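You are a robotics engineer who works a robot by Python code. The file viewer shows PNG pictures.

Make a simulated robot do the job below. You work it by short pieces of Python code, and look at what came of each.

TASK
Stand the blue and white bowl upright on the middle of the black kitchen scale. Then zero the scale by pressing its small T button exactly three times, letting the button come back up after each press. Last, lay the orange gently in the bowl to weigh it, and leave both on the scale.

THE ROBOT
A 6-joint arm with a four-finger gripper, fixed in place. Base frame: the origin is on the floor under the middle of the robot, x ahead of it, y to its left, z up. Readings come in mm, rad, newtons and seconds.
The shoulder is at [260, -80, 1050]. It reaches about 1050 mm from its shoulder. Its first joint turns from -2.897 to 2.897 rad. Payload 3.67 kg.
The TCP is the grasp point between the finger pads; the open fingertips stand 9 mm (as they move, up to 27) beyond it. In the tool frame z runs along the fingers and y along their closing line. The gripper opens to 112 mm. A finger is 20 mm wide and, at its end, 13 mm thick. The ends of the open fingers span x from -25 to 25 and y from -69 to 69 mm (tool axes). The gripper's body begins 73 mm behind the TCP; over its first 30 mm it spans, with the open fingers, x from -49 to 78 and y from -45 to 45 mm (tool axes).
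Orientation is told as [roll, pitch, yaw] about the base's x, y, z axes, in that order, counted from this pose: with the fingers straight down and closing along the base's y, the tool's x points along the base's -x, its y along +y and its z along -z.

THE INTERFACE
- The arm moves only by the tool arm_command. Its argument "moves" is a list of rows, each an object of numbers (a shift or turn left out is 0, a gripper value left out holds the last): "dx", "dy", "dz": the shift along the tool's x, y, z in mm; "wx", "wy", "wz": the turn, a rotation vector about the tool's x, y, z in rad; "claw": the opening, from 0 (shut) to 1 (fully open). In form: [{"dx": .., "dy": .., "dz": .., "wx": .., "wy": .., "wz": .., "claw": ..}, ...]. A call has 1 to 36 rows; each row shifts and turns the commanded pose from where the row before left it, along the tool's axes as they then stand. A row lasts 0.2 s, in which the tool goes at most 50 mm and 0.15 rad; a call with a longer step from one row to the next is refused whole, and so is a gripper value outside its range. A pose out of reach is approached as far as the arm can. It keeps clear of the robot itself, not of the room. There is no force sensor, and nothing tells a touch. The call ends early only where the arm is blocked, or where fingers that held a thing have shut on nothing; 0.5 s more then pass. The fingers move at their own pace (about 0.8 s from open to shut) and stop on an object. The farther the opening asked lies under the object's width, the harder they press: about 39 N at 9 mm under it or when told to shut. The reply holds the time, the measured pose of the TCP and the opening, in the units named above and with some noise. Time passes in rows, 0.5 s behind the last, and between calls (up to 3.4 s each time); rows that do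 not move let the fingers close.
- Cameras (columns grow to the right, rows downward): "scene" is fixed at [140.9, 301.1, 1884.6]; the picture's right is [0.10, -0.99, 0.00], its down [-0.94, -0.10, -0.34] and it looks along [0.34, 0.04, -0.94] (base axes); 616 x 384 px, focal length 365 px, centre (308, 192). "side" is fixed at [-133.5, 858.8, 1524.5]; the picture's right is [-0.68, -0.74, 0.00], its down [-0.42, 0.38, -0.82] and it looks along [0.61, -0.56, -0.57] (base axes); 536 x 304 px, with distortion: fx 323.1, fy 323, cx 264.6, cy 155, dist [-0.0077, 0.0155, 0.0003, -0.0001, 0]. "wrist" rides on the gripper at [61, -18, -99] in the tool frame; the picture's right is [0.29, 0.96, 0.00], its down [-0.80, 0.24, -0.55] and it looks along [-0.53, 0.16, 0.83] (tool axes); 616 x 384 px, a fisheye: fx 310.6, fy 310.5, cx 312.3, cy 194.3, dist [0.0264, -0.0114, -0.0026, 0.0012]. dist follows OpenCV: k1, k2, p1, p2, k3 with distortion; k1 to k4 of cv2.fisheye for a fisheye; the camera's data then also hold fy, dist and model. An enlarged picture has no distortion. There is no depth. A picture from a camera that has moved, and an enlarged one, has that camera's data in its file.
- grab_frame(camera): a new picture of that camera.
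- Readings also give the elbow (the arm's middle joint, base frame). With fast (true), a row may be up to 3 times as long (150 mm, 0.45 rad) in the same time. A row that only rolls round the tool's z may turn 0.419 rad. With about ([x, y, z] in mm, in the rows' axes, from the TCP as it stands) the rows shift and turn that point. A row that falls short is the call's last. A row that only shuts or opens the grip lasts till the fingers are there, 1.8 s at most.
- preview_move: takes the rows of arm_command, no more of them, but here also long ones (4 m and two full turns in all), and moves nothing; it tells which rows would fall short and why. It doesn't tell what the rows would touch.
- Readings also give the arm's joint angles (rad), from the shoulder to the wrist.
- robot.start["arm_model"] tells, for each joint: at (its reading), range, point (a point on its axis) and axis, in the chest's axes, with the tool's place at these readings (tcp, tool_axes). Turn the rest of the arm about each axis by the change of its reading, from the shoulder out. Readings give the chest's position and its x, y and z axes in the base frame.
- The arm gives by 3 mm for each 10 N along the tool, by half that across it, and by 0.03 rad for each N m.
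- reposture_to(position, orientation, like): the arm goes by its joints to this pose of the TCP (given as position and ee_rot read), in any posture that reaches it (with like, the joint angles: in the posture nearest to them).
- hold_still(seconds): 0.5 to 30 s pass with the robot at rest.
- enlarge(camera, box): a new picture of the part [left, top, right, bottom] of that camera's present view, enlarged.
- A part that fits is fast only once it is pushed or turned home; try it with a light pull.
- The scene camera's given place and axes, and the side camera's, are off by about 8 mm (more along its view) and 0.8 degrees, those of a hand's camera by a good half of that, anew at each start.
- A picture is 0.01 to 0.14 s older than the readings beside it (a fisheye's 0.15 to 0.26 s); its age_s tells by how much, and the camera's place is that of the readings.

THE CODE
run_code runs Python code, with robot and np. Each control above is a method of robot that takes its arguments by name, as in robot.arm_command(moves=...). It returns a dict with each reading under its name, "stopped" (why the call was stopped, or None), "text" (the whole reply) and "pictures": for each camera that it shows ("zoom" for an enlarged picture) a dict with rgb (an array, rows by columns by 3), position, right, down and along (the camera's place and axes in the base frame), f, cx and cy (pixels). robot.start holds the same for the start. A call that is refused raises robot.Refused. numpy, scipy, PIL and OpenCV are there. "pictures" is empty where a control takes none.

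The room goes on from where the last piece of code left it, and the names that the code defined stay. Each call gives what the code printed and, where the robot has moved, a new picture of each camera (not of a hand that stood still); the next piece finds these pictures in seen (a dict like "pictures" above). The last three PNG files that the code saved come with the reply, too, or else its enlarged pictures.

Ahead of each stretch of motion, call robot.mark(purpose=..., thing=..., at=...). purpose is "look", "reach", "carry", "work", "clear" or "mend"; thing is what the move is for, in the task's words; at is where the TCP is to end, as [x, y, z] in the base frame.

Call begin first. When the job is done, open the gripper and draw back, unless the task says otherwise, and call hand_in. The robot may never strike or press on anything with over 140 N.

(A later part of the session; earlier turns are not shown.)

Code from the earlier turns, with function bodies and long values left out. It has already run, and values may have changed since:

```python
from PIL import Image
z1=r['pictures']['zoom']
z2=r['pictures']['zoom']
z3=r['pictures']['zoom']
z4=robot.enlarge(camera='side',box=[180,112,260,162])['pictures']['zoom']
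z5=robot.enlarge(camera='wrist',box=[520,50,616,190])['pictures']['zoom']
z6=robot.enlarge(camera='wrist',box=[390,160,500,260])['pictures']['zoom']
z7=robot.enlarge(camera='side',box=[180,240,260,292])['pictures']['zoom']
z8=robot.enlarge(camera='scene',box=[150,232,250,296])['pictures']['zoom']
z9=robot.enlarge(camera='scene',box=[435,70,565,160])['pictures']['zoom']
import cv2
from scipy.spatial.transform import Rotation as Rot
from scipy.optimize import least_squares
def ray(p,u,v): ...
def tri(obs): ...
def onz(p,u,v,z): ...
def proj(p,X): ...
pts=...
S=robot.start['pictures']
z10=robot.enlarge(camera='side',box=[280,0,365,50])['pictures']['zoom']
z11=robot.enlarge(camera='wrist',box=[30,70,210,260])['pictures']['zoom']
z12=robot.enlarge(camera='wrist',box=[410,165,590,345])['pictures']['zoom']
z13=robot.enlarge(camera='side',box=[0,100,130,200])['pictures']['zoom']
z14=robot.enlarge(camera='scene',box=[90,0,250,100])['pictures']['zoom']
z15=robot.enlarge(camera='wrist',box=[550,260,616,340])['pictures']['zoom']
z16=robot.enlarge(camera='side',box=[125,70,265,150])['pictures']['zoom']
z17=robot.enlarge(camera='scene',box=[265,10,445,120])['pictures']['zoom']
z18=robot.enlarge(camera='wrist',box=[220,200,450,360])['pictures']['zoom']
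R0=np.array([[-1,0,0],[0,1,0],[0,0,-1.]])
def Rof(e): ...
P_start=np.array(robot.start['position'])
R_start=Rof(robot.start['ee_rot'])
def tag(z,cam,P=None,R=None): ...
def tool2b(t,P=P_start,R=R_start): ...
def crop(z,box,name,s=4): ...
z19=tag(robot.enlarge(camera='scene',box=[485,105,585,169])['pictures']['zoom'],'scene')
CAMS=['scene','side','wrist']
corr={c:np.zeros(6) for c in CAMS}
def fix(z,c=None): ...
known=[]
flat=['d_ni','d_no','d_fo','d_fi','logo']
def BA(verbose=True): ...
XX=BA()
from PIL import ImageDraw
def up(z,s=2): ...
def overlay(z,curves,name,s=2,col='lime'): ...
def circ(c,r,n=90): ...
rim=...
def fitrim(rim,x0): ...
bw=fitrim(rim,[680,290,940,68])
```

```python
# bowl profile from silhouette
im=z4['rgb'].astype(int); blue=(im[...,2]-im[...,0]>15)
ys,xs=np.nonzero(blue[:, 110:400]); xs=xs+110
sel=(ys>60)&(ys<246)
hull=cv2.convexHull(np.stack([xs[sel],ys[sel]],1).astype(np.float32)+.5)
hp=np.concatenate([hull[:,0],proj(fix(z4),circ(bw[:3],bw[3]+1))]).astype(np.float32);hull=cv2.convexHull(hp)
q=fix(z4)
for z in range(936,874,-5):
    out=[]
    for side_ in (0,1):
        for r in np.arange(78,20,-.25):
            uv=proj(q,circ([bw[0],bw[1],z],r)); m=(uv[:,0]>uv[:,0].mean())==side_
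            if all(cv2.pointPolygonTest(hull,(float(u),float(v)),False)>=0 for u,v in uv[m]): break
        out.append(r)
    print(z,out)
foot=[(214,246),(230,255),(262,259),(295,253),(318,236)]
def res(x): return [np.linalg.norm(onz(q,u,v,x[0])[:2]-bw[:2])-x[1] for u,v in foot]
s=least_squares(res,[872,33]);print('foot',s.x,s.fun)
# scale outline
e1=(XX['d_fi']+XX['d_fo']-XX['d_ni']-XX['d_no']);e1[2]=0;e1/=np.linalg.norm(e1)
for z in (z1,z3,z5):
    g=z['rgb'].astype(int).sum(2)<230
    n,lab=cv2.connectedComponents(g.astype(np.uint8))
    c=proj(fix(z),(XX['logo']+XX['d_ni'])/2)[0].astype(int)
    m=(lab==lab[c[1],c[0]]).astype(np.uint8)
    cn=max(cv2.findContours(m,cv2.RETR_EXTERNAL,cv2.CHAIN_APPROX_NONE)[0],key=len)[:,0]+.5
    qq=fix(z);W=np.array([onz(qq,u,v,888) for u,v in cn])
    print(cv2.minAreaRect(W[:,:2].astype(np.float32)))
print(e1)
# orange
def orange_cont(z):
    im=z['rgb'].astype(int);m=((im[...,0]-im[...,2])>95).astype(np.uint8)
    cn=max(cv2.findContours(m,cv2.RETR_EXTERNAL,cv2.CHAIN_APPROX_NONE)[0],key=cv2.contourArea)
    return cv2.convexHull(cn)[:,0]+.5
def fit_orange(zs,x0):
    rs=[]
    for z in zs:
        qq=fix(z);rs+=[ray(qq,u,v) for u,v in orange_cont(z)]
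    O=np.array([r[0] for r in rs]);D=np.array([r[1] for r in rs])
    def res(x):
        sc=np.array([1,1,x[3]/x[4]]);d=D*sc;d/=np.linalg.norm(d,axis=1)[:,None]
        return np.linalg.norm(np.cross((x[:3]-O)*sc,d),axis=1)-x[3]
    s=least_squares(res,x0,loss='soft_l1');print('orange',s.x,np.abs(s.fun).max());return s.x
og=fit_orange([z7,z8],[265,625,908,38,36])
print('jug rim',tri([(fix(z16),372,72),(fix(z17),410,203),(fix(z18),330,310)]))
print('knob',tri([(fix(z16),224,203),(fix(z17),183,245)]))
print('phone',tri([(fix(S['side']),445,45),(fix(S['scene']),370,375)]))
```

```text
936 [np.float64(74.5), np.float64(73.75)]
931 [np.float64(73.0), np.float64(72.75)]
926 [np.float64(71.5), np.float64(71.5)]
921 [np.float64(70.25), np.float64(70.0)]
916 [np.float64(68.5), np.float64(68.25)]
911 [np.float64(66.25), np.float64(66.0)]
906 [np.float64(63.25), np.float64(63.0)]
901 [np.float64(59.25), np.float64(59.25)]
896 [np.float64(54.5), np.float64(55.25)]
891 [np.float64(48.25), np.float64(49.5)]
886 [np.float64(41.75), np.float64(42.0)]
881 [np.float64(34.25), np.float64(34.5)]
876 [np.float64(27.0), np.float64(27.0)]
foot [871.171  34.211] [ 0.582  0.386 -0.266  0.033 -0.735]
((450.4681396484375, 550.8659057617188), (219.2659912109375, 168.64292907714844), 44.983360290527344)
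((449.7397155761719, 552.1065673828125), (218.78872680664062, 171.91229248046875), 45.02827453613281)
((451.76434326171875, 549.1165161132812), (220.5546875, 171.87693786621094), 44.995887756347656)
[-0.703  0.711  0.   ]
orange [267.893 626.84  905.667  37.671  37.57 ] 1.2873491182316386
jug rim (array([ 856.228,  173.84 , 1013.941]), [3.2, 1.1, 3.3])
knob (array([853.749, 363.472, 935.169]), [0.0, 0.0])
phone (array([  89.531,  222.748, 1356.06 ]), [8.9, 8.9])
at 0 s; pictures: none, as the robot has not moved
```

```python
def on_toolx(z,u,v,x,P=P_start,R=R_start):
    o,d=ray(fix(z),u,v);o=(o-P)@R;d=d@R;return o+d*(x-o[0])/d[0]
for n,uv in dict(piv_m=(347,54),kn_m=(385,122),piv_p=(275,69),kn_p=(213,164)).items(): print(n,on_toolx(z10,*uv,26))
print('kn wrist',on_toolx(z11,224,264,26),on_toolx(z11,97,280,25),on_toolx(z12,429,288,26))
from scipy.spatial.transform import Slerp
from scipy.interpolate import CubicSpline
cmdP=np.array([525.3,13.0,1257.3]);cmdR=Rof([0,0,0]);cmdC=1.0
def rows_from(poses):
    P,R=cmdP.copy(),cmdR.copy();rows=[]
    for p,r,c in poses:
        d=R.T@(p-P);w=Rot.from_matrix(R.T@r).as_rotvec()
        row=dict(dx=d[0],dy=d[1],dz=d[2],wx=w[0],wy=w[1],wz=w[2])
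        if c is not None: row['claw']=c
        rows.append({k:float(v) for k,v in row.items()});P,R=p,r
    return rows
def ease(n):
    t=np.arange(1,n+1)/n;return 0.5-0.5*np.cos(np.pi*t)
def bez(ctrl,n,Ra,Rb,ca=None,cb=None,rot_span=(0,1),claw_span=(0,1)):
    from math import comb
    ctrl=np.array(ctrl,float);k=len(ctrl)-1;t=np.linspace(0,1,400)
    B=sum(comb(k,i)*(t**i*(1-t)**(k-i))[:,None]*ctrl[i] for i in range(k+1))
    L=np.r_[0,np.cumsum(np.linalg.norm(np.diff(B,axis=0),axis=1))];L/=L[-1]
    sl=Slerp([0,1],Rot.from_matrix([Ra,Rb]));out=[]
    for s in ease(n):
        p=np.array([np.interp(s,L,B[:,j]) for j in range(3)])
        a=np.clip((s-rot_span[0])/(rot_span[1]-rot_span[0]),0,1);b=np.clip((s-claw_span[0])/(claw_span[1]-claw_span[0]),0,1)
        out.append((p,sl(a).as_matrix(),None if cb is None else (cb if ca is None else ca+(cb-ca)*b)))
    return out
log=[]
def go(poses):
    global cmdP,cmdR,last
    r=robot.arm_command(moves=rows_from(poses));last=r
    cmdP,cmdR=poses[-1][0].copy(),poses[-1][1].copy()
    P=np.array(r['position']);R=Rof(r['ee_rot'])
    log.append((cmdP.copy(),cmdR.copy(),P,R))
    print('stopped',r['stopped'],'t',r['time_s'],'pos',P,'err',P-cmdP,'rot err',Rot.from_matrix(R@cmdR.T).as_rotvec(),'open',r['opening'],'q',r['joint angles'],'elbow',r['elbow'])
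    return r
def zoom(cam,box):
    z=robot.enlarge(camera=cam,box=[int(b) for b in box])['pictures']['zoom']
    return tag(z,cam,np.array(last['position']),Rof(last['ee_rot']))
yaw=np.radians(-12);u_out=np.array([np.sin(yaw),-np.cos(yaw),0])
Rg=Rof([np.radians(17),0,yaw])
Pg=np.array([bw[0],bw[1],938])+70.5*u_out
Ppre=Pg-65*Rg[:,2]
print(Pg,Ppre,Rg)
path=bez([cmdP,Ppre-130*Rg[:,2],Ppre],15,cmdR,Rg,None,0.42,rot_span=(0,.9))
print(robot.preview_move(moves=rows_from(path))['text'])
```

```text
piv_m [ 26.    -27.797 -77.539]
kn_m [ 26.    -67.743 -40.096]
piv_p [ 26.     28.666 -77.636]
kn_p [ 26.     69.331 -40.321]
kn wrist [ 26.    -69.23  -39.223] [ 25.    -74.793 -44.34 ] [ 26.     68.36  -39.758]
[686.017 245.175 938.   ] [ 682.066  226.586 1000.16 ] [[-0.978  0.199  0.061]
 [ 0.208  0.935  0.286]
 [ 0.     0.292 -0.956]]
every row is in reach
at 0 s; pictures: scene, wrist, side
```

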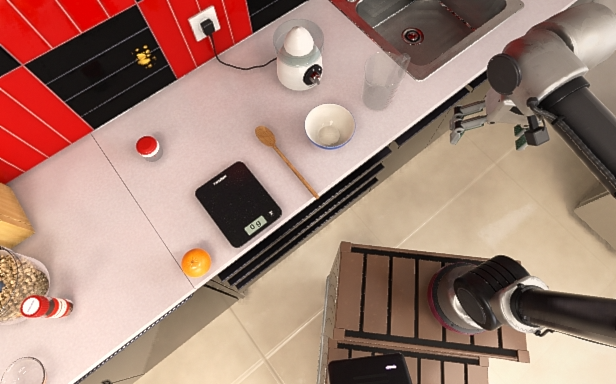

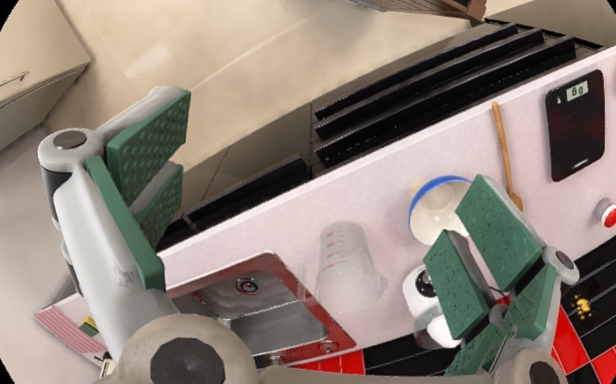

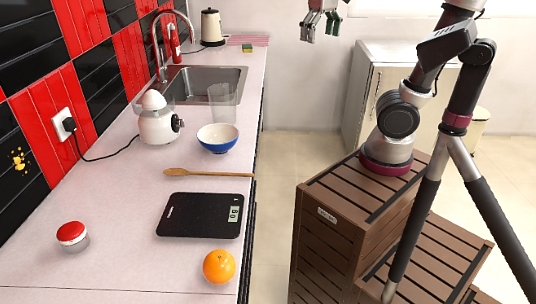

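```python
robot.mark(purpose='reach',thing='blue and white bowl',at=Pg.round(1).tolist())
path=bez([cmdP,Ppre-130*Rg[:,2],Ppre],15,cmdR,Rg,1.0,0.35,rot_span=(0,.95),claw_span=(0,.7))
r=go(path)
w1=tag(r['pictures']['wrist'],'wrist',np.array(r['position']),Rof(r['ee_rot']))
print(proj(fix(w1),XX['T']),proj(fix(w1),bw[:3]))
overlay(w1,[circ(bw[:3],bw[3]),np.array([XX[k] for k in XX])],'a.png')
```

```text
stopped None t 4.2 pos [ 682.2  228.  1000.5] err [0.134 1.414 0.34 ] rot err [-0.001 -0.002  0.002] open 38.6 q [-0.675, 0.286, 0.0, 1.955, 0.293, 0.689, 0.675] elbow [382.1, 18.8, 1446.3]
Traceback (most recent call last):
  File "code13", line 5, in <module>
    w1=tag(r['pictures']['wrist'],'wrist',np.array(r['position']),Rof(r['ee_rot']))
           ~~~~~~~~~~~~~^^^^^^^^^
KeyError: 'wrist'
at 4 s; pictures: scene, wrist, side
```

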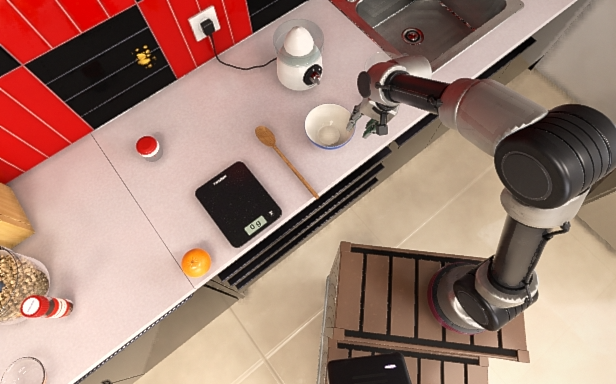

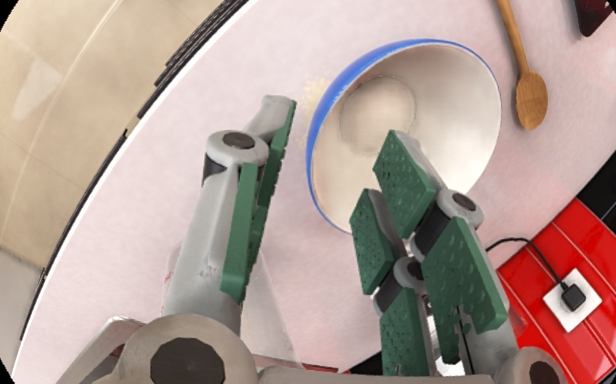

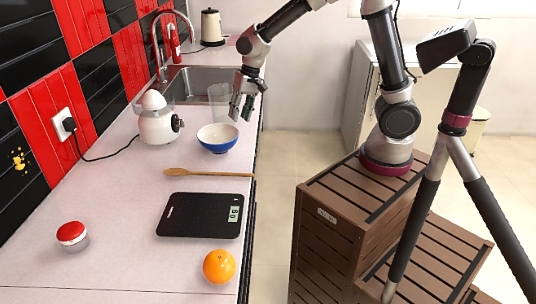

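```python
P1=np.array(last['position']);R1=Rof(last['ee_rot'])
w1=tag(seen['wrist'],'wrist',P1,R1);print(w1['position'],(w1['position']-P1)@R1,(S['wrist']['position']-P_start)@R_start)
def tipz(o): return -77.6+np.sqrt(55**2-(o/2+12.5-28.2)**2)+49.2
def tips(o,P,R): return tool2b([[x,y*o/2,tipz(o)] for y in(-1,1) for x in (25,5,-5,-25)],P,R)
y1=zoom('wrist',[290,25,515,250]);y2=zoom('side',[185,90,275,141]);y3=zoom('scene',[300,90,400,154])
overlay(y1,[circ(bw[:3],bw[3]),tips(38.6,P1,R1)],'a.png');overlay(y2,[circ(bw[:3],bw[3]),tips(38.6,P1,R1)],'b.png',col='red');overlay(y3,[circ(bw[:3],bw[3]),tips(38.6,P1,R1)],'c.png',col='red')
```

```text
[ 610.7  192.5 1088.7] [ 62.501 -21.523 -98.905] [ 59.92  -19.34  -99.541]
at 4 s; pictures: a.png, b.png, c.png
```

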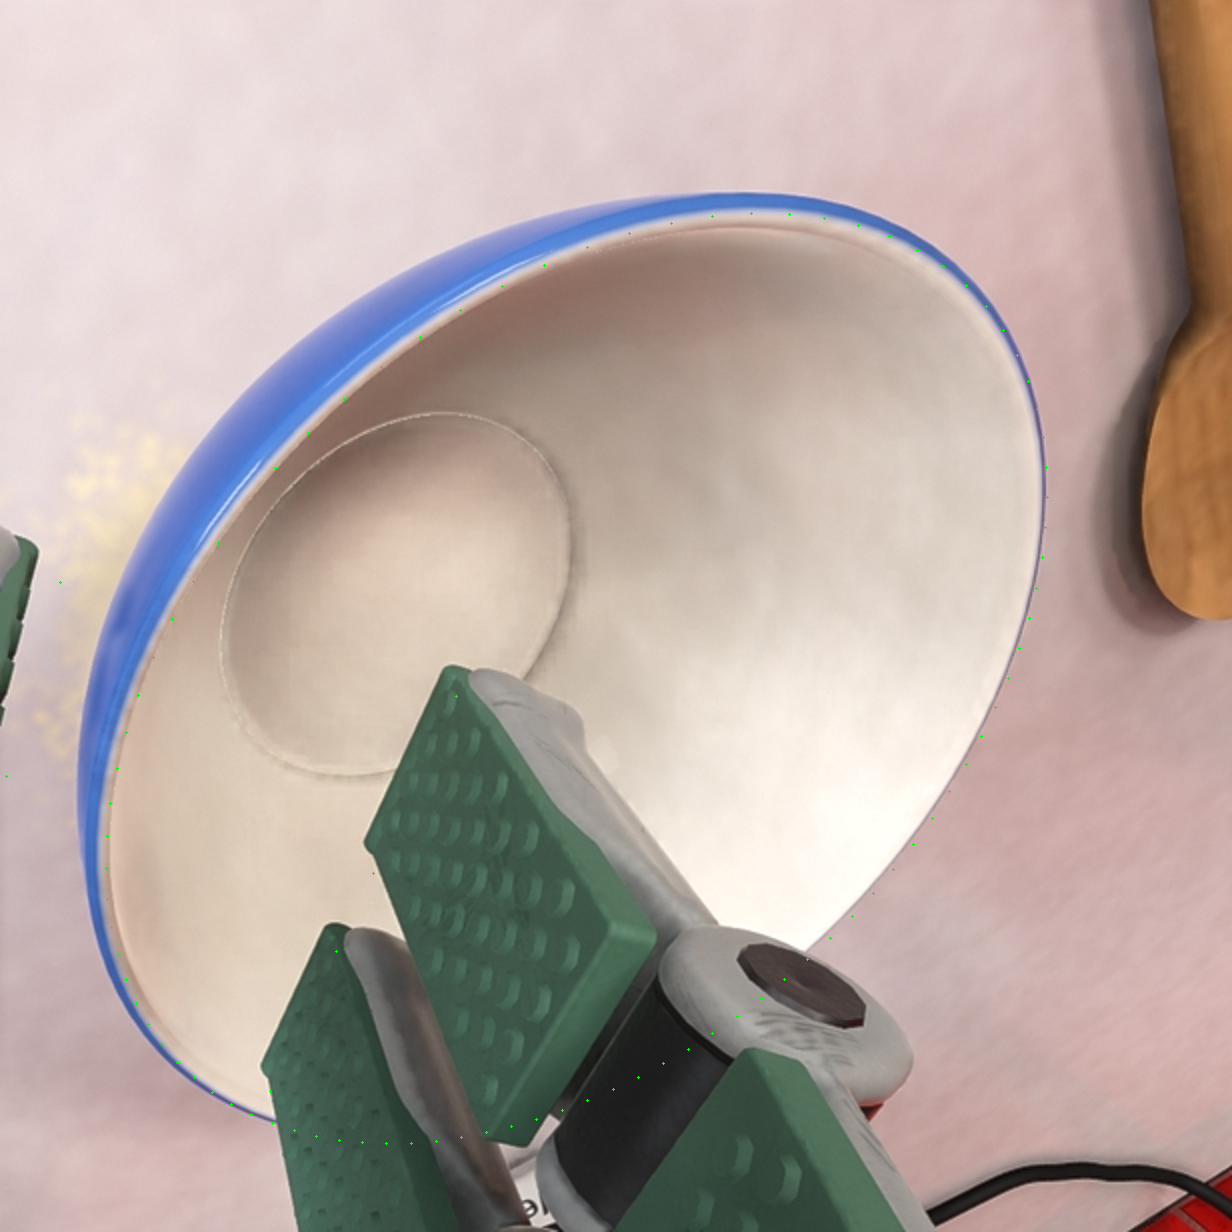

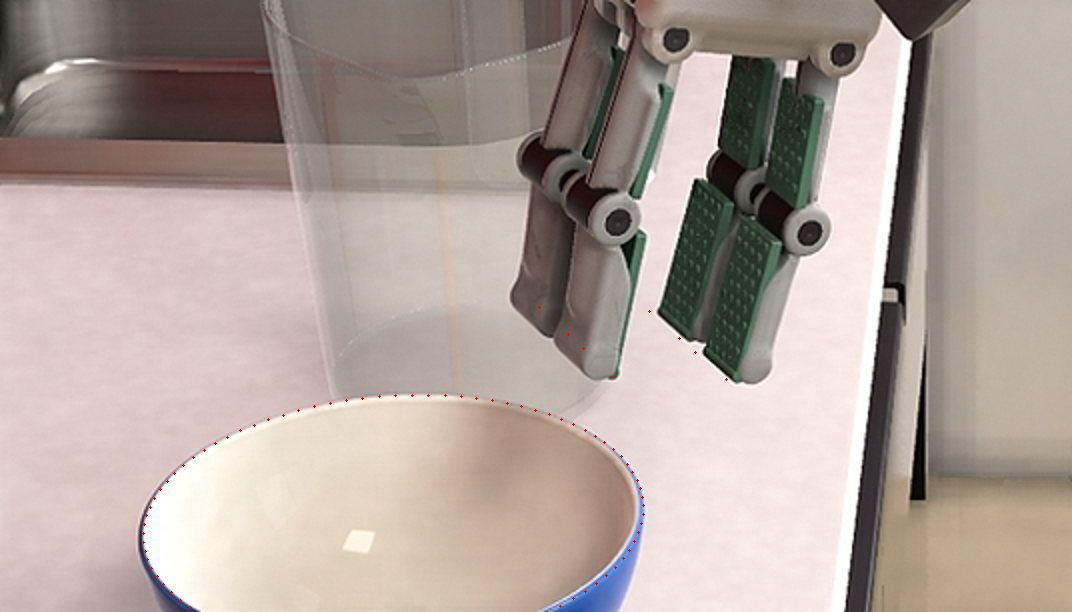

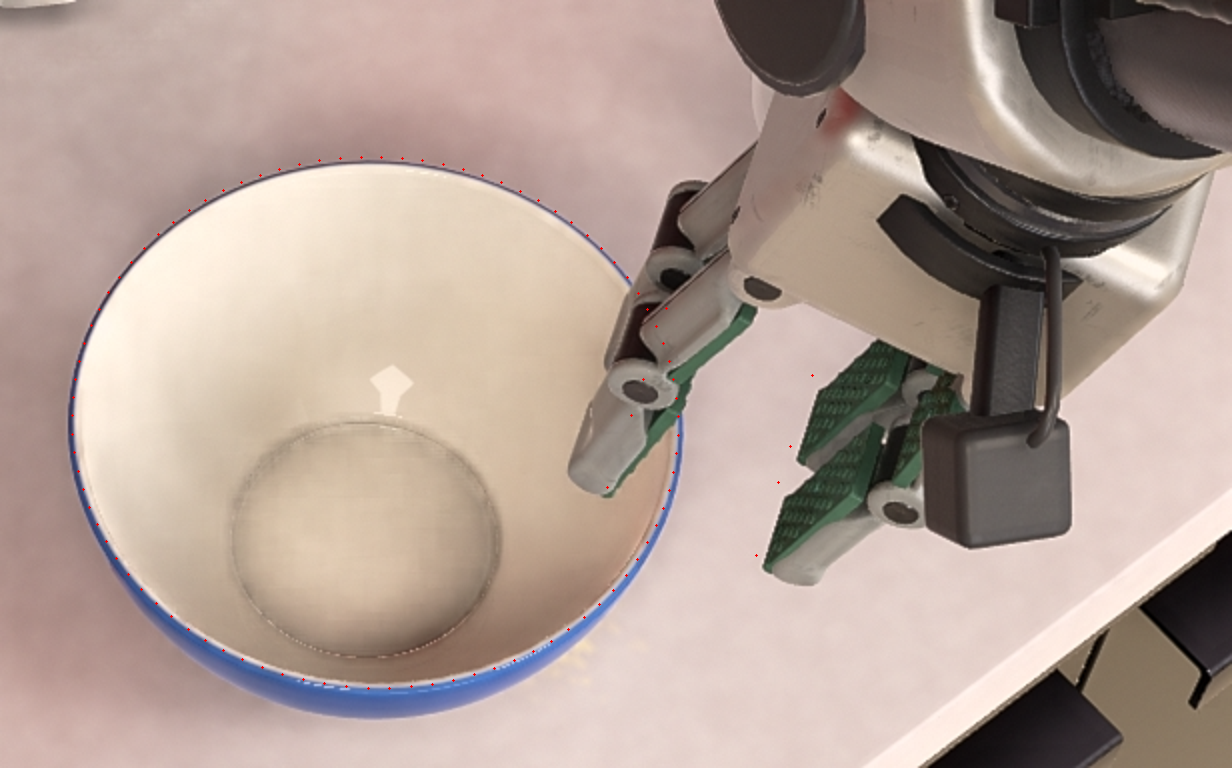

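```python
for i in range(3):
    r=robot.grab_frame(camera='wrist');print({k:v for k,v in r.items() if k not in('pictures','text')},r['pictures']['wrist']['position'])
print(y1['position'])
am=robot.start['arm_model']
def FK(q):
    T=np.eye(4);pp=[]
    for i in range(7):
        a=np.array(am['axis'][i]);p=np.array(am['point'][i])
        pp.append(T[:3,:3]@p+T[:3,3])
        if not a.any(): continue
        Rr=Rot.from_rotvec(a/np.linalg.norm(a)*(q[i]-am['at'][i])).as_matrix();M=np.eye(4);M[:3,:3]=Rr;M[:3,3]=p-Rr@p;T=T@M
    ch=np.array([261.2,-.3,1048.9])
    return T[:3,:3]@am['tcp']+T[:3,3]+ch,T[:3,:3]@np.array(am['tool_axes']).T,np.array(pp)+ch
print(FK(last['joint angles'])[0],FK(robot.start['joint angles'])[0],cmdP)
def axes(z): return np.stack([z['right'],z['down'],z['along']],1)
print((w1['position']-cmdP)@cmdR,(S['wrist']['position']-np.array([525.3,13,1257.3]))@Rof([0,0,0]))
print(cmdR.T@axes(w1),Rof([0,0,0]).T@axes(S['wrist']))
```

```text
{'stopped': None, 'taken': ''} [ 610.7  192.5 1088.7]
{'stopped': None, 'taken': ''} [ 610.7  192.5 1088.7]
{'stopped': None, 'taken': ''} [ 610.7  192.5 1088.7]
[ 610.7  192.5 1088.7]
[ 679.206  226.512 1001.815] [ 524.169   13.441 1258.447] [ 682.066  226.586 1000.16 ]
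[ 62.719 -20.188 -98.758] [ 59.3 -19.6 -98.6]
[[ 0.29  -0.796 -0.531]
 [ 0.957  0.241  0.161]
 [-0.001 -0.555  0.832]] [[ 0.29  -0.797 -0.53 ]
 [ 0.957  0.241  0.162]
 [-0.001 -0.554  0.832]]
at 4 s; pictures: none, as the robot has not moved
```

```python
MNT=np.array([61,-18,-99.]);MAX=Rof([0,0,0]).T@axes(S['wrist'])
U,_,Vt=np.linalg.svd(MAX);MAX=U@Vt
POSES=[(np.array([525.3,13,1257.3]),Rof([0,0,0])),(cmdP.copy(),cmdR.copy())]
for z in (z5,z6,z11,z12,z15,z18,S['wrist']): z['k']=0
for z in (y1,w1): z['k']=1
corr['pose']=np.zeros((2,6))
def truepose(k,c=None):
    c=(corr if c is None else c)['pose'];P,R=POSES[k]
    if k>=len(c): return P,R
    return P+c[k,:3],Rot.from_rotvec(c[k,3:]).as_matrix()@R
def fix(z,c=None):
    cc=(corr if c is None else c)[z['cam']]
    q=dict(z)
    if z['cam']=='wrist':
        P,R=truepose(z['k'],c);M=R@MAX;o=P+R@MNT
    else:
        U,_,Vt=np.linalg.svd(axes(z));M=U@Vt;o=np.array(z['position'])
    q['position']=o+M@cc[:3]
    q['right'],q['down'],q['along']=(M@Rot.from_rotvec(cc[3:]).as_matrix()).T
    return q
def zoom(cam,box):
    z=robot.enlarge(camera=cam,box=[int(b) for b in box])['pictures']['zoom'];z['cam']=cam;z['k']=len(POSES)-1
    return z
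# tool features: (picture, pose, kind, side, x, uv, sigma)
TF=[]
for (z,X,uv,s),x in zip(known,(25,5,-5,-25)*4): TF.append((z,0,'tip',1 if z is z6 else -1,x,uv,s))
for x,uv in zip((25,5,-5,-25),((446,664),(364,844),(329,922),(261,1068))): TF.append((y1,1,'tip',1,x,np.array(uv)/2,2))
TF.append((y1,1,'tip',-1,25,(19.5,271.5),2))
for x,uv in zip((25,5,-5,-25),((737,383),(703,353),(690,341),(657,312))): TF.append((y2,1,'tip',-1,x,np.array(uv)/2,1.5))
TF.append((y2,1,'tip',1,25,(310,188.5),1.5))
for x,uv in zip((25,5,-5,-25),((763,569),(784,499),(796,461),(818,392))): TF.append((y3,1,'tip',-1,x,np.array(uv)/2,1.5))
TF.append((y3,1,'tip',1,25,(305.5,249.5),1.5))
OPEN=[112,42]
def rim_edge(z,n=40):
    q=fix(z);im=z['rgb'].astype(np.float32);b=im[...,2]-im[...,0];out=[]
    from scipy.ndimage import map_coordinates as mc
    A=proj(q,circ(bw[:3],bw[3]-5,n));B=proj(q,circ(bw[:3],bw[3]+5,n))
    for a,c in zip(A,B):
        L=a+np.linspace(0,1,80)[:,None]*(c-a);co=[L[:,1]-.5,L[:,0]-.5]
        v=mc(b,co,order=1);rr=mc(im[...,0],co,order=1)
        i=v.argmax()
        if v[i]>5 and rr[:10].min()>150 and i>10:
            th=(rr[max(0,i-25):i].max()+rr[i])/2;j=i
            while j>0 and rr[j]<th: j-=1
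            out.append(L[j])
    return np.array(out)
RIMS=[[(z,rim_edge(z)) for z in (z2,z4,z6,y1)]];RIMX=[bw.copy()]
print([len(e) for z,e in RIMS[0]])
def rays(q,uv):
    d=((uv[:,0]-q['cx'])/q['f'])[:,None]*q['right']+((uv[:,1]-q['cy'])/q['f'])[:,None]*q['down']+q['along'];return d
def BA(verbose=True):
    global OPEN
    names=list(pts);K=len(POSES)
    cp=np.zeros((K,6));cp[:len(corr['pose'])]=corr['pose']
    x0=np.concatenate([corr[c] for c in CAMS]+[cp.ravel(),np.array(OPEN,float),np.ravel(RIMX)]+[tri([(fix(z),u,v) for z,u,v in pts[n]])[0] for n in names])
    def unp(x):
        c={k:x[6*i:6*i+6] for i,k in enumerate(CAMS)};c['pose']=x[18:18+6*K].reshape(K,6)
        i=18+7*K;j=i+4*len(RIMX)
        return c,x[18+6*K:i],x[i:j].reshape(-1,4),x[j:].reshape(-1,3)
    def res(x,det=False):
        c,op,rx,X=unp(x);r=[];cache={}
        def F(z):
            if id(z) not in cache: cache[id(z)]=fix(z,c)
            return cache[id(z)]
        for k in CAMS: r.append(c[k]/(np.array([6,6,10,.01,.01,.01])*(0.55 if k=='wrist' else 1)))
        r.append((c['pose']/[.7,.7,.7,.002,.002,.002]).ravel());r.append([(op[0]-112)/.3]);r.append((op-OPEN)/10)
        for z,k,kind,sd,xx,uv,s in TF:
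            t=[xx,sd*op[k]/2,tipz(op[k])] if kind=='tip' else [xx,sd*(op[k]/2+12.5),tipz(op[k])-49.2]
            e=proj(F(z),tool2b(t,*truepose(k,c)))[0]-uv; r.append(e/s)
            if det and np.abs(e).max()>2: print('tool',z['cam'],k,sd,xx,e.round(1))
        for obs,b in zip(RIMS,rx):
            for z,uv in obs:
                q=F(z);d=rays(q,uv);W=q['position']+d*((b[2]-q['position'][2])/d[:,2])[:,None]
                e=np.linalg.norm(W[:,:2]-b[:2],axis=1)-b[3];r.append(e/1.2)
                if det: print('rim',z['cam'],e.mean().round(2),e.std().round(2))
        for n,Xi in zip(names,X):
            es=[proj(F(z),Xi)[0]-(u,v) for z,u,v in pts[n]]
            r+= [e/(1.2 if z['cam']!='wrist' else 2) for e,(z,u,v) in zip(es,pts[n])]
            if det: print(n,Xi.round(1),np.round(es,1).tolist())
        zs=np.array([X[names.index(n),2] for n in flat]);r.append((zs-zs.mean())/0.3)
        return np.concatenate(r)
    s=least_squares(res,x0,x_scale='jac',loss='soft_l1',f_scale=2,max_nfev=25)
    c,op,rx,X=unp(s.x)
    if verbose: res(s.x,True);print(c,op,rx)
    corr.update(c);OPEN=list(op);RIMX[:]=list(rx)
    print('sd T',unp(np.sqrt(np.diag(np.linalg.inv(s.jac.T@s.jac))))[3][0])
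    return dict(zip(names,X))
XX=BA()
```

```text
[23, 24, 18, 18]
tool wrist 0 -1 -25 [-0.6 -3.1]
tool wrist 0 1 25 [2.6 0. ]
rim scene -0.05 0.12
rim side -0.16 0.66
rim wrist 0.08 0.59
rim wrist 0.26 0.1
T [431.8 452.3 890.6] [[0.6, 0.4], [-1.0, -0.2], [0.1, -1.0]]
d_ni [423.  478.2 887.6] [[-1.4, -0.4], [0.9, -0.4], [-0.6, -0.1]]
d_no [405.5 461.6 887.6] [[-0.2, -0.5], [0.5, 0.2], [0.0, 0.1]]
d_fo [363.3 504.2 887.6] [[0.6, 0.1], [-0.6, -0.0], [0.2, -0.5]]
d_fi [380.7 521.2 887.6] [[0.0, 0.6], [-0.6, -0.4], [-0.3, -0.6]]
logo [517.1 616.3 887.7] [[-0.1, 0.0], [-0.0, 0.2], [-0.5, -0.2]]
stem [267.2 626.6 939.4] [[-0.1, -0.1], [0.1, 0.2]]
st1 [ 832.2  855.4 1051.3] [[0.4, -0.1], [-0.5, 0.0], [-0.4, 0.2]]
st2 [ 816.   872.  1056.2] [[0.3, 0.2], [-0.4, -0.0], [-0.2, 0.4]]
st3 [821.4 866.6 984.4] [[0.4, 0.1], [-0.5, -0.3], [-0.2, -0.3]]
wc [860.7 831.1 872.3] [[-0.6, -0.3], [0.4, 0.4]]
sock [931.6 748.5 978.6] [[0.4, 0.3], [-0.3, -0.3]]
jtip [ 932.4  431.  1067.6] [[-4.0, -1.4], [1.5, 2.4]]
drain [1289.1   18.9  701.1] [[0.2, -0.2], [0.7, -0.7]]
sinkc [933.   35.3 874.5] [[-0.9, -0.3], [0.5, 0.7], [0.1, 0.2]]
{'scene': array([-6.028, -0.983, 12.375,  0.011, -0.011, -0.003]), 'side': array([-3.449,  2.228, -3.855,  0.001,  0.004, -0.001]), 'wrist': array([-6.214, -5.711,  7.057, -0.002, -0.003,  0.006]), 'pose': array([[ 0.34 , -0.091,  0.275,  0.   , -0.   ,  0.   ],
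       [-0.372, -0.04 , -0.214, -0.   , -0.   , -0.   ]])} [111.952  39.411] [[703.571 313.89  938.097  73.558]]
sd T [1.217 1.346 1.569]
at 4 s; pictures: none, as the robot has not moved
```

```python
bw=RIMX[0].copy()
Rg=Rof([np.radians(18),0,yaw])
Pg=np.array([bw[0],bw[1],935])+70.7*u_out
robot.mark(purpose='reach',thing='blue and white bowl',at=Pg.round(1).tolist())
path=bez([cmdP,Pg],6,cmdR,Rg)+[(Pg,Rg,0.0)]
r=go(path)
POSES.append((cmdP.copy(),cmdR.copy()));OPEN.append(r['opening'])
g1=zoom('side',[180,105,270,157]);g2=zoom('scene',[295,92,395,156]);g3=zoom('wrist',[250,20,590,360])
```

```text
stopped None t 6.3 pos [688.3 246.4 937.5] err [-0.571  1.665  2.5  ] rot err [-0.002  0.002  0.001] open 14.5 q [-0.686, 0.41, 0.0, 1.96, 0.375, 0.557, 0.595] elbow [420.7, 51.4, 1423.4]
at 6 s; pictures: scene, wrist, side, 032_zoom.png, 033_zoom.png, 034_zoom.png
```

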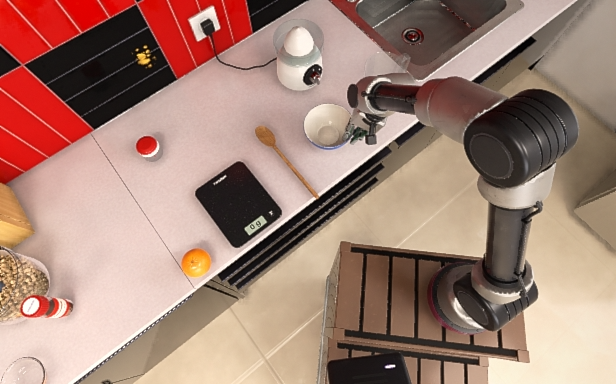

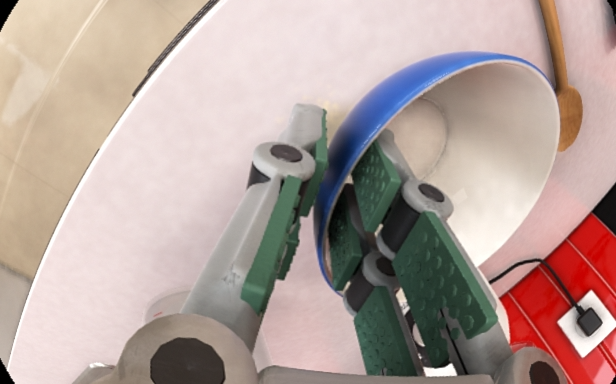

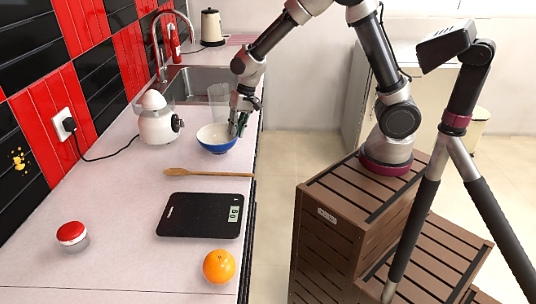

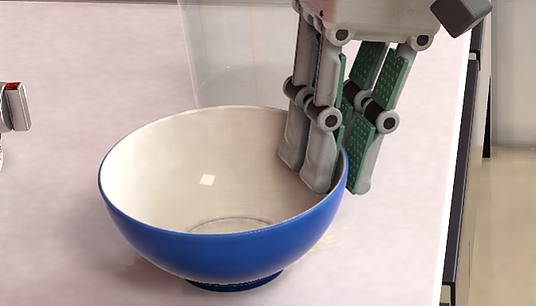

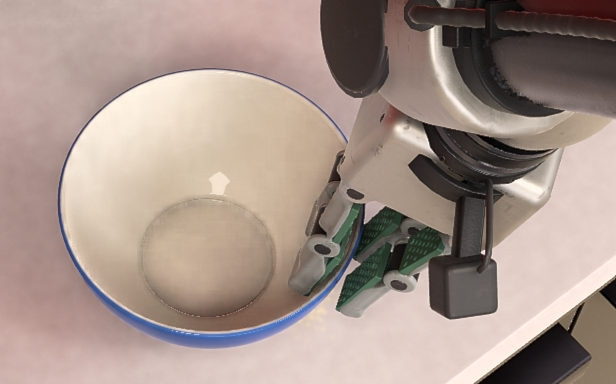

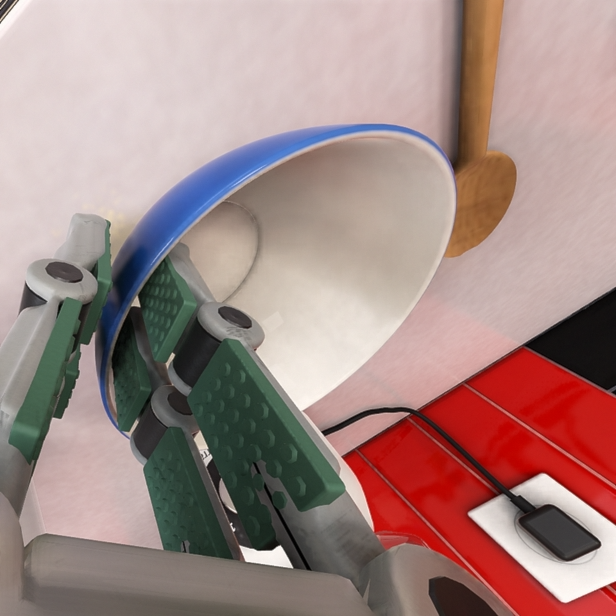

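```python
from scipy.ndimage import map_coordinates as mc
def circ3(b,r,dz=0,n=90):
    return circ([0,0,dz],r,n)@Rot.from_rotvec([b[3],b[4],0]).as_matrix().T+b[:3]
def rim_edge2(z,b,n=60,w=7):
    q=fix(z);im=z['rgb'].astype(np.float32);bl=im[...,2]-np.maximum(im[...,0],im[...,1]);out=[]
    A=proj(q,circ3(b,73.56-w,0,n));B=proj(q,circ3(b,73.56+w,0,n))
    for a,c in zip(A,B):
        L=a+np.linspace(0,1,100)[:,None]*(c-a);co=[L[:,1]-.5,L[:,0]-.5]
        v=mc(bl,co,order=1);rr=mc(im[...,0],co,order=1);i=v.argmax()
        if v[i]>5 and rr[:10].min()>130 and i>10:
            th=(rr[:i].max()+rr[i])/2;j=i
            while j>0 and rr[j]<th: j-=1
            out.append(L[j])
    return np.array(out)
def fit_bowl(zs,b0,ws=(12,6)):
    b=np.array(b0,float)
    for w in ws:
        obs=[(fix(z),rim_edge2(z,b,w=w)) for z in zs];obs=[o for o in obs if len(o[1])]
        def res(x):
            nrm=Rot.from_rotvec([x[3],x[4],0]).as_matrix()[:,2];r=[]
            for q,uv in obs:
                d=rays(q,uv);W=q['position']+d*(((x[:3]-q['position'])@nrm)/(d@nrm))[:,None]
                r.append(np.linalg.norm(W-x[:3],axis=1)-73.56)
            return np.concatenate(r)
        s=least_squares(res,b,loss='soft_l1',f_scale=.5,x_scale=[1,1,1,.01,.01]);b=s.x
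    print('bowl',b[:3],'tilt deg',np.degrees(b[3:]),'n',[len(o[1]) for o in obs],'med res',np.median(np.abs(s.fun)))
    return b
b1=fit_bowl([g1,g2,g3],[bw[0],bw[1]+3,bw[2],0,0])
def scale_rect(z,zt):
    g=z['rgb'].astype(int).sum(2)<230
    n,lab=cv2.connectedComponents(g.astype(np.uint8));qq=fix(z)
    c=proj(qq,(XX['logo']+XX['d_ni'])/2)[0].astype(int)
    cn=max(cv2.findContours((lab==lab[c[1],c[0]]).astype(np.uint8),cv2.RETR_EXTERNAL,cv2.CHAIN_APPROX_NONE)[0],key=len)[:,0]+.5
    return cv2.minAreaRect(np.array([onz(qq,u,v,zt) for u,v in cn])[:,:2].astype(np.float32))
for z in (z1,z3,z5): print(scale_rect(z,886.5))
q=fix(z4)
s=least_squares(lambda x:[np.linalg.norm(onz(q,u,v,x[0])[:2]-bw[:2])-x[1] for u,v in foot],[872,33]);print('foot',s.x,s.fun)
```

```text
bowl [703.109 316.772 937.497] tilt deg [ 0.174 -0.652] n [25, 21, 12] med res 0.20828571037117172
((453.2127380371094, 551.7623901367188), (219.90353393554688, 169.0967254638672), 44.8992805480957)
((452.24932861328125, 552.9417114257812), (219.93359375, 172.73187255859375), 44.8883171081543)
((454.3689880371094, 550.470458984375), (221.36231994628906, 171.6255340576172), 44.99391174316406)
foot [869.911  34.337] [ 0.265  0.161 -0.292  0.232 -0.365]
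at 6 s; pictures: none, as the robot has not moved
```

```python
SC=np.array([453.2,551.8])
Pplace=Pg+np.array([SC[0]-b1[0],SC[1]-b1[1],17.3]);Ph=Pplace+[0,0,22]
robot.mark(purpose='carry',thing='blue and white bowl',at=Pplace.round(1).tolist())
path=bez([cmdP,cmdP+[0,0,115],Ph+[0,0,70],Ph],19,cmdR,cmdR)
r=go(path)
POSES.append((cmdP.copy(),cmdR.copy()));OPEN.append(r['opening'])
h1=zoom('side',[145,168,260,244]);h2=zoom('scene',[180,150,300,255]);h3=zoom('wrist',[250,20,590,360])
```

```text
stopped None t 10.6 pos [438.7 480.5 975.4] err [-0.262  0.738  1.1  ] rot err [-0.002 -0.003  0.001] open 15.0 q [-1.386, 0.401, 0.0, 1.908, -0.021, 0.517, 1.611] elbow [299.8, 117.1, 1424.6]
at 11 s; pictures: scene, wrist, side, 037_zoom.png, 038_zoom.png, 039_zoom.png
```

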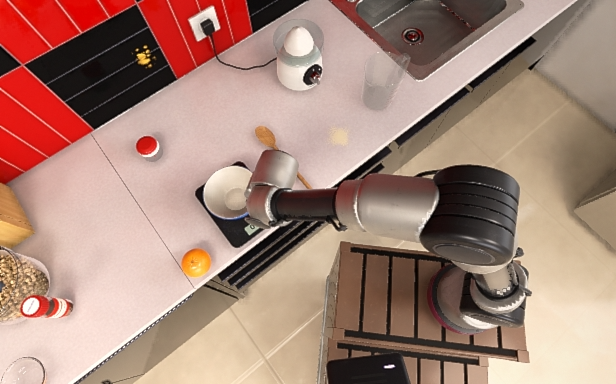

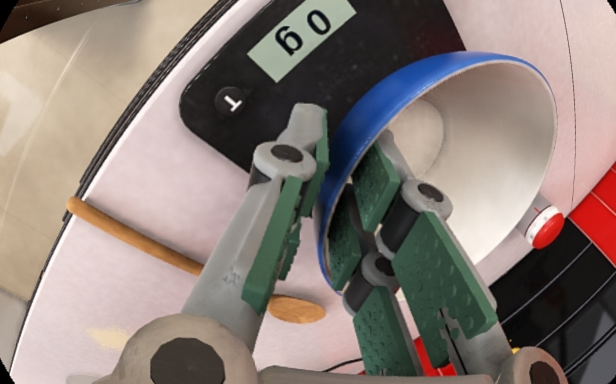

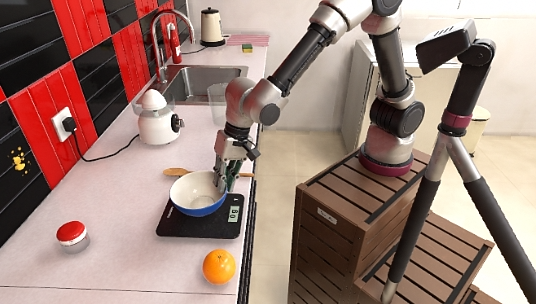

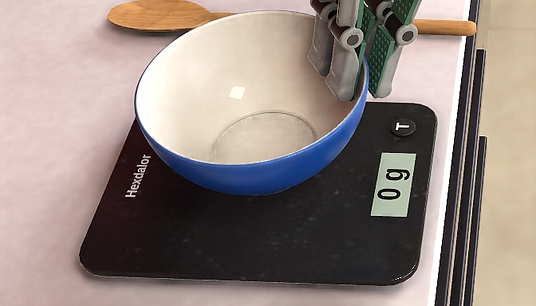

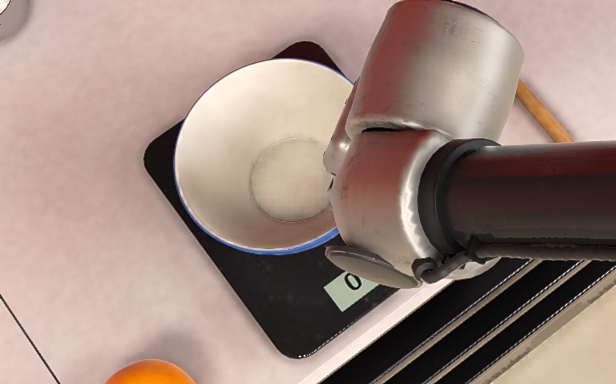

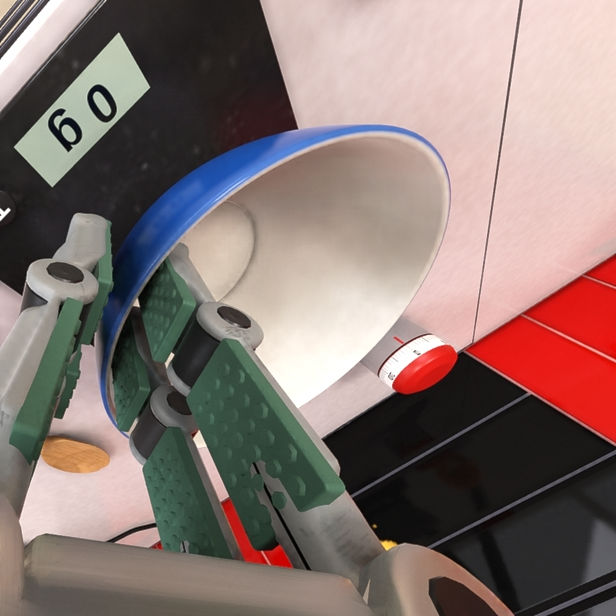

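```python
b2=fit_bowl([h1,h2,h3],[SC[0],SC[1],b1[2]+39.3-1,0,0])
h4=zoom('wrist',[195,0,375,150]);h5=zoom('wrist',[200,70,262,132]);h6=zoom('side',[215,185,255,225])
```

```text
bowl [454.362 552.907 973.897] tilt deg [-0.643 -0.218] n [28, 27, 14] med res 0.1702824003345853
at 11 s; pictures: 041_zoom.png, 042_zoom.png, 043_zoom.png
```

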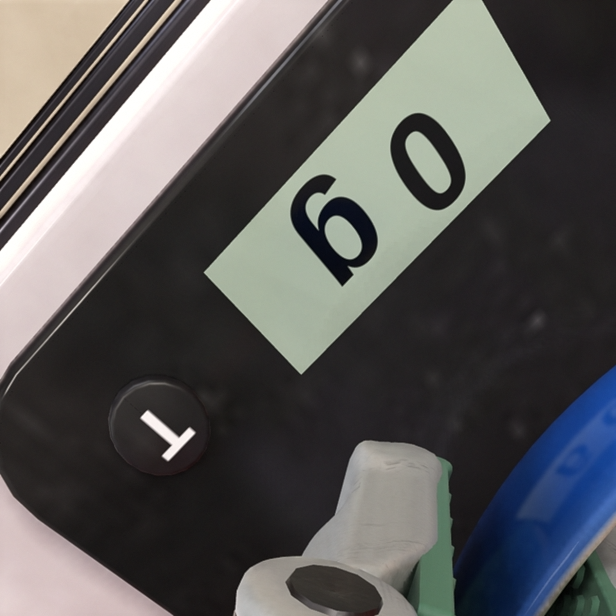

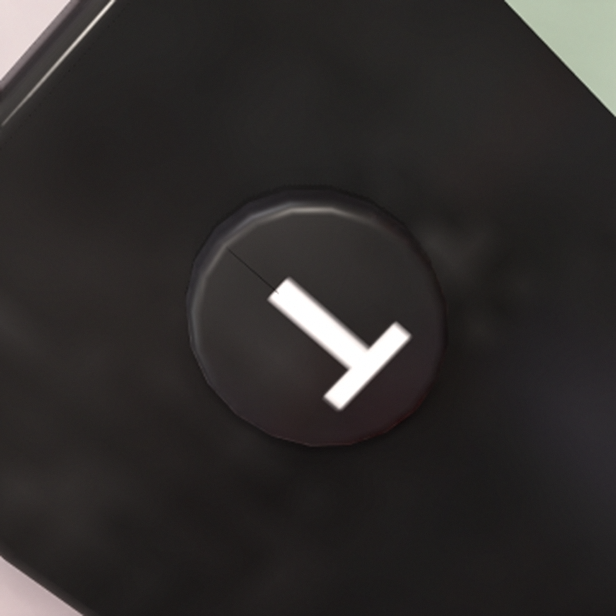

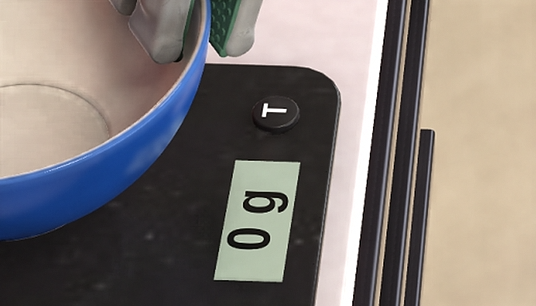

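```python
pts['T']+=[(h5,327,331.5),(h6,274.5,110.5)]
pts['d_no']+=[(h4,204,272),(h6,300,162)]
pts['d_ni']+=[(h4,301,375),(h6,235,160)]
pts['d_fi']+=[(h4,550,121),(h6,214,279)]
pts['d_fo']+=[(h3,120,32),(h6,283,281)]
XX=BA()
b2=fit_bowl([h1,h2,h3],b2)
for z in (z1,z3,z5): print(scale_rect(z,XX['logo'][2]-1))
q=fix(z4);bw=RIMX[0]
s=least_squares(lambda x:[np.linalg.norm(onz(q,u,v,x[0])[:2]-bw[:2])-x[1] for u,v in foot],[872,33]);print('foot',s.x,bw)
q=fix(h5);print([onz(q,u,v,XX['T'][2]-.5)-XX['T'] for u,v in ((197,320),(446,325),(320,205),(322,447))])
```

```text
tool wrist 0 -1 -25 [-0.6 -3.3]
tool wrist 0 1 25 [2.6 0.3]
rim scene -0.05 0.12
rim side -0.16 0.66
rim wrist 0.09 0.59
rim wrist 0.26 0.1
T [431.6 452.9 889.7] [[0.2, 0.6], [-1.1, 0.4], [0.3, -1.1], [-0.1, 0.2], [0.3, -0.1]]
d_ni [422.8 478.6 886.9] [[-1.7, -0.4], [0.9, -0.2], [-0.2, -0.1], [0.1, 0.3], [0.2, -0.1]]
d_no [405.6 461.8 887. ] [[-0.2, -0.7], [0.5, 0.0], [-0.1, 0.4], [0.1, -0.1], [0.1, 0.2]]
d_fo [363.2 504.1 887. ] [[0.9, 0.1], [-0.1, -0.4], [0.0, -0.6], [-1.0, -0.7], [-0.8, 0.4]]
d_fi [380.5 521.1 886.9] [[0.5, 0.8], [0.2, -0.8], [-0.6, -0.9], [0.4, -0.2], [-0.6, -0.1]]
logo [517.  616.6 887. ] [[-0.1, 0.0], [0.0, 0.1], [-0.4, -0.1]]
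stem [267.  627.1 938.4] [[-0.0, -0.0], [0.0, 0.0]]
st1 [ 832.2  856.  1050.8] [[0.3, -0.1], [-0.5, 0.1], [-0.5, 0.3]]
st2 [ 816.1  872.6 1055.6] [[0.3, 0.1], [-0.4, -0.0], [-0.3, 0.4]]
st3 [821.5 867.2 983.8] [[0.4, 0.1], [-0.5, -0.3], [-0.2, -0.3]]
wc [860.8 831.6 871.7] [[-0.6, -0.3], [0.4, 0.4]]
sock [931.8 749.  978.1] [[0.4, 0.3], [-0.3, -0.3]]
jtip [ 932.5  431.3 1067.5] [[-3.9, -1.3], [1.5, 2.4]]
drain [1289.5   18.8  701.1] [[0.2, -0.2], [0.7, -0.7]]
sinkc [933.1  35.3 874.6] [[-0.9, -0.3], [0.5, 0.7], [0.2, 0.2]]
{'scene': array([-6.623, -0.631, 11.951,  0.011, -0.01 , -0.003]), 'side': array([-3.891,  3.811, -4.564,  0.003,  0.004, -0.001]), 'wrist': array([-6.173, -5.701,  6.998, -0.002, -0.003,  0.006]), 'pose': array([[ 0.253, -0.118,  0.265, -0.   , -0.001,  0.   ],
       [-0.363,  0.034, -0.424, -0.   , -0.   , -0.   ],
       [-0.   ,  0.   , -0.   , -0.   , -0.   ,  0.   ],
       [ 0.086, -0.066,  0.22 , -0.   , -0.   ,  0.   ]])} [111.981  39.419  14.5    15.   ] [[703.671 314.04  937.707  73.636]]
sd T [0.772 0.67  1.264]
bowl [454.242 553.391 973.55 ] tilt deg [-1.005 -0.345] n [28, 27, 15] med res 0.11118018275701758
((453.04351806640625, 551.9972534179688), (220.03659057617188, 169.22036743164062), 44.91361618041992)
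((452.01007080078125, 553.4198608398438), (220.0192108154297, 172.9801483154297), 44.88187789916992)
((454.2480163574219, 550.4989013671875), (221.38394165039062, 171.6161346435547), 45.00029754638672)
foot [869.506  34.34 ] [703.671 314.04  937.707  73.636]
[array([-0.856, -8.604, -0.5  ]), array([-0.091,  8.307, -0.5  ]), array([-8.615,  0.235, -0.5  ]), array([ 8.696, -0.955, -0.5  ])]
at 11 s; pictures: none, as the robot has not moved
```

```python
Pplace=cmdP+[-1.3,-0.5,-19.7]
robot.mark(purpose='carry',thing='blue and white bowl',at=Pplace.round(1).tolist())
r=go(bez([cmdP,Pplace],5,cmdR,cmdR))
POSES.append((cmdP.copy(),cmdR.copy()));OPEN.append(r['opening'])
i1=zoom('side',[145,168,260,244]);i2=zoom('scene',[180,150,300,255]);i3=zoom('wrist',[250,20,590,360])
b3=fit_bowl([i1,i2,i3],b2+[-1.3,-.5,-19,0,0])
```

```text
stopped None t 12.0 pos [436.4 479.7 955.2] err [-1.262  0.438  0.6  ] rot err [ 0.004 -0.002 -0.001] open 15.0 q [-1.389, 0.428, 0.0, 1.93, -0.026, 0.464, 1.62] elbow [297.6, 131.4, 1418.7]
bowl [452.764 553.78  954.314] tilt deg [ 0.107 -0.623] n [28, 29, 11] med res 0.28167544501994257
at 12 s; pictures: scene, wrist, side, 045_zoom.png, 046_zoom.png, 047_zoom.png
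```

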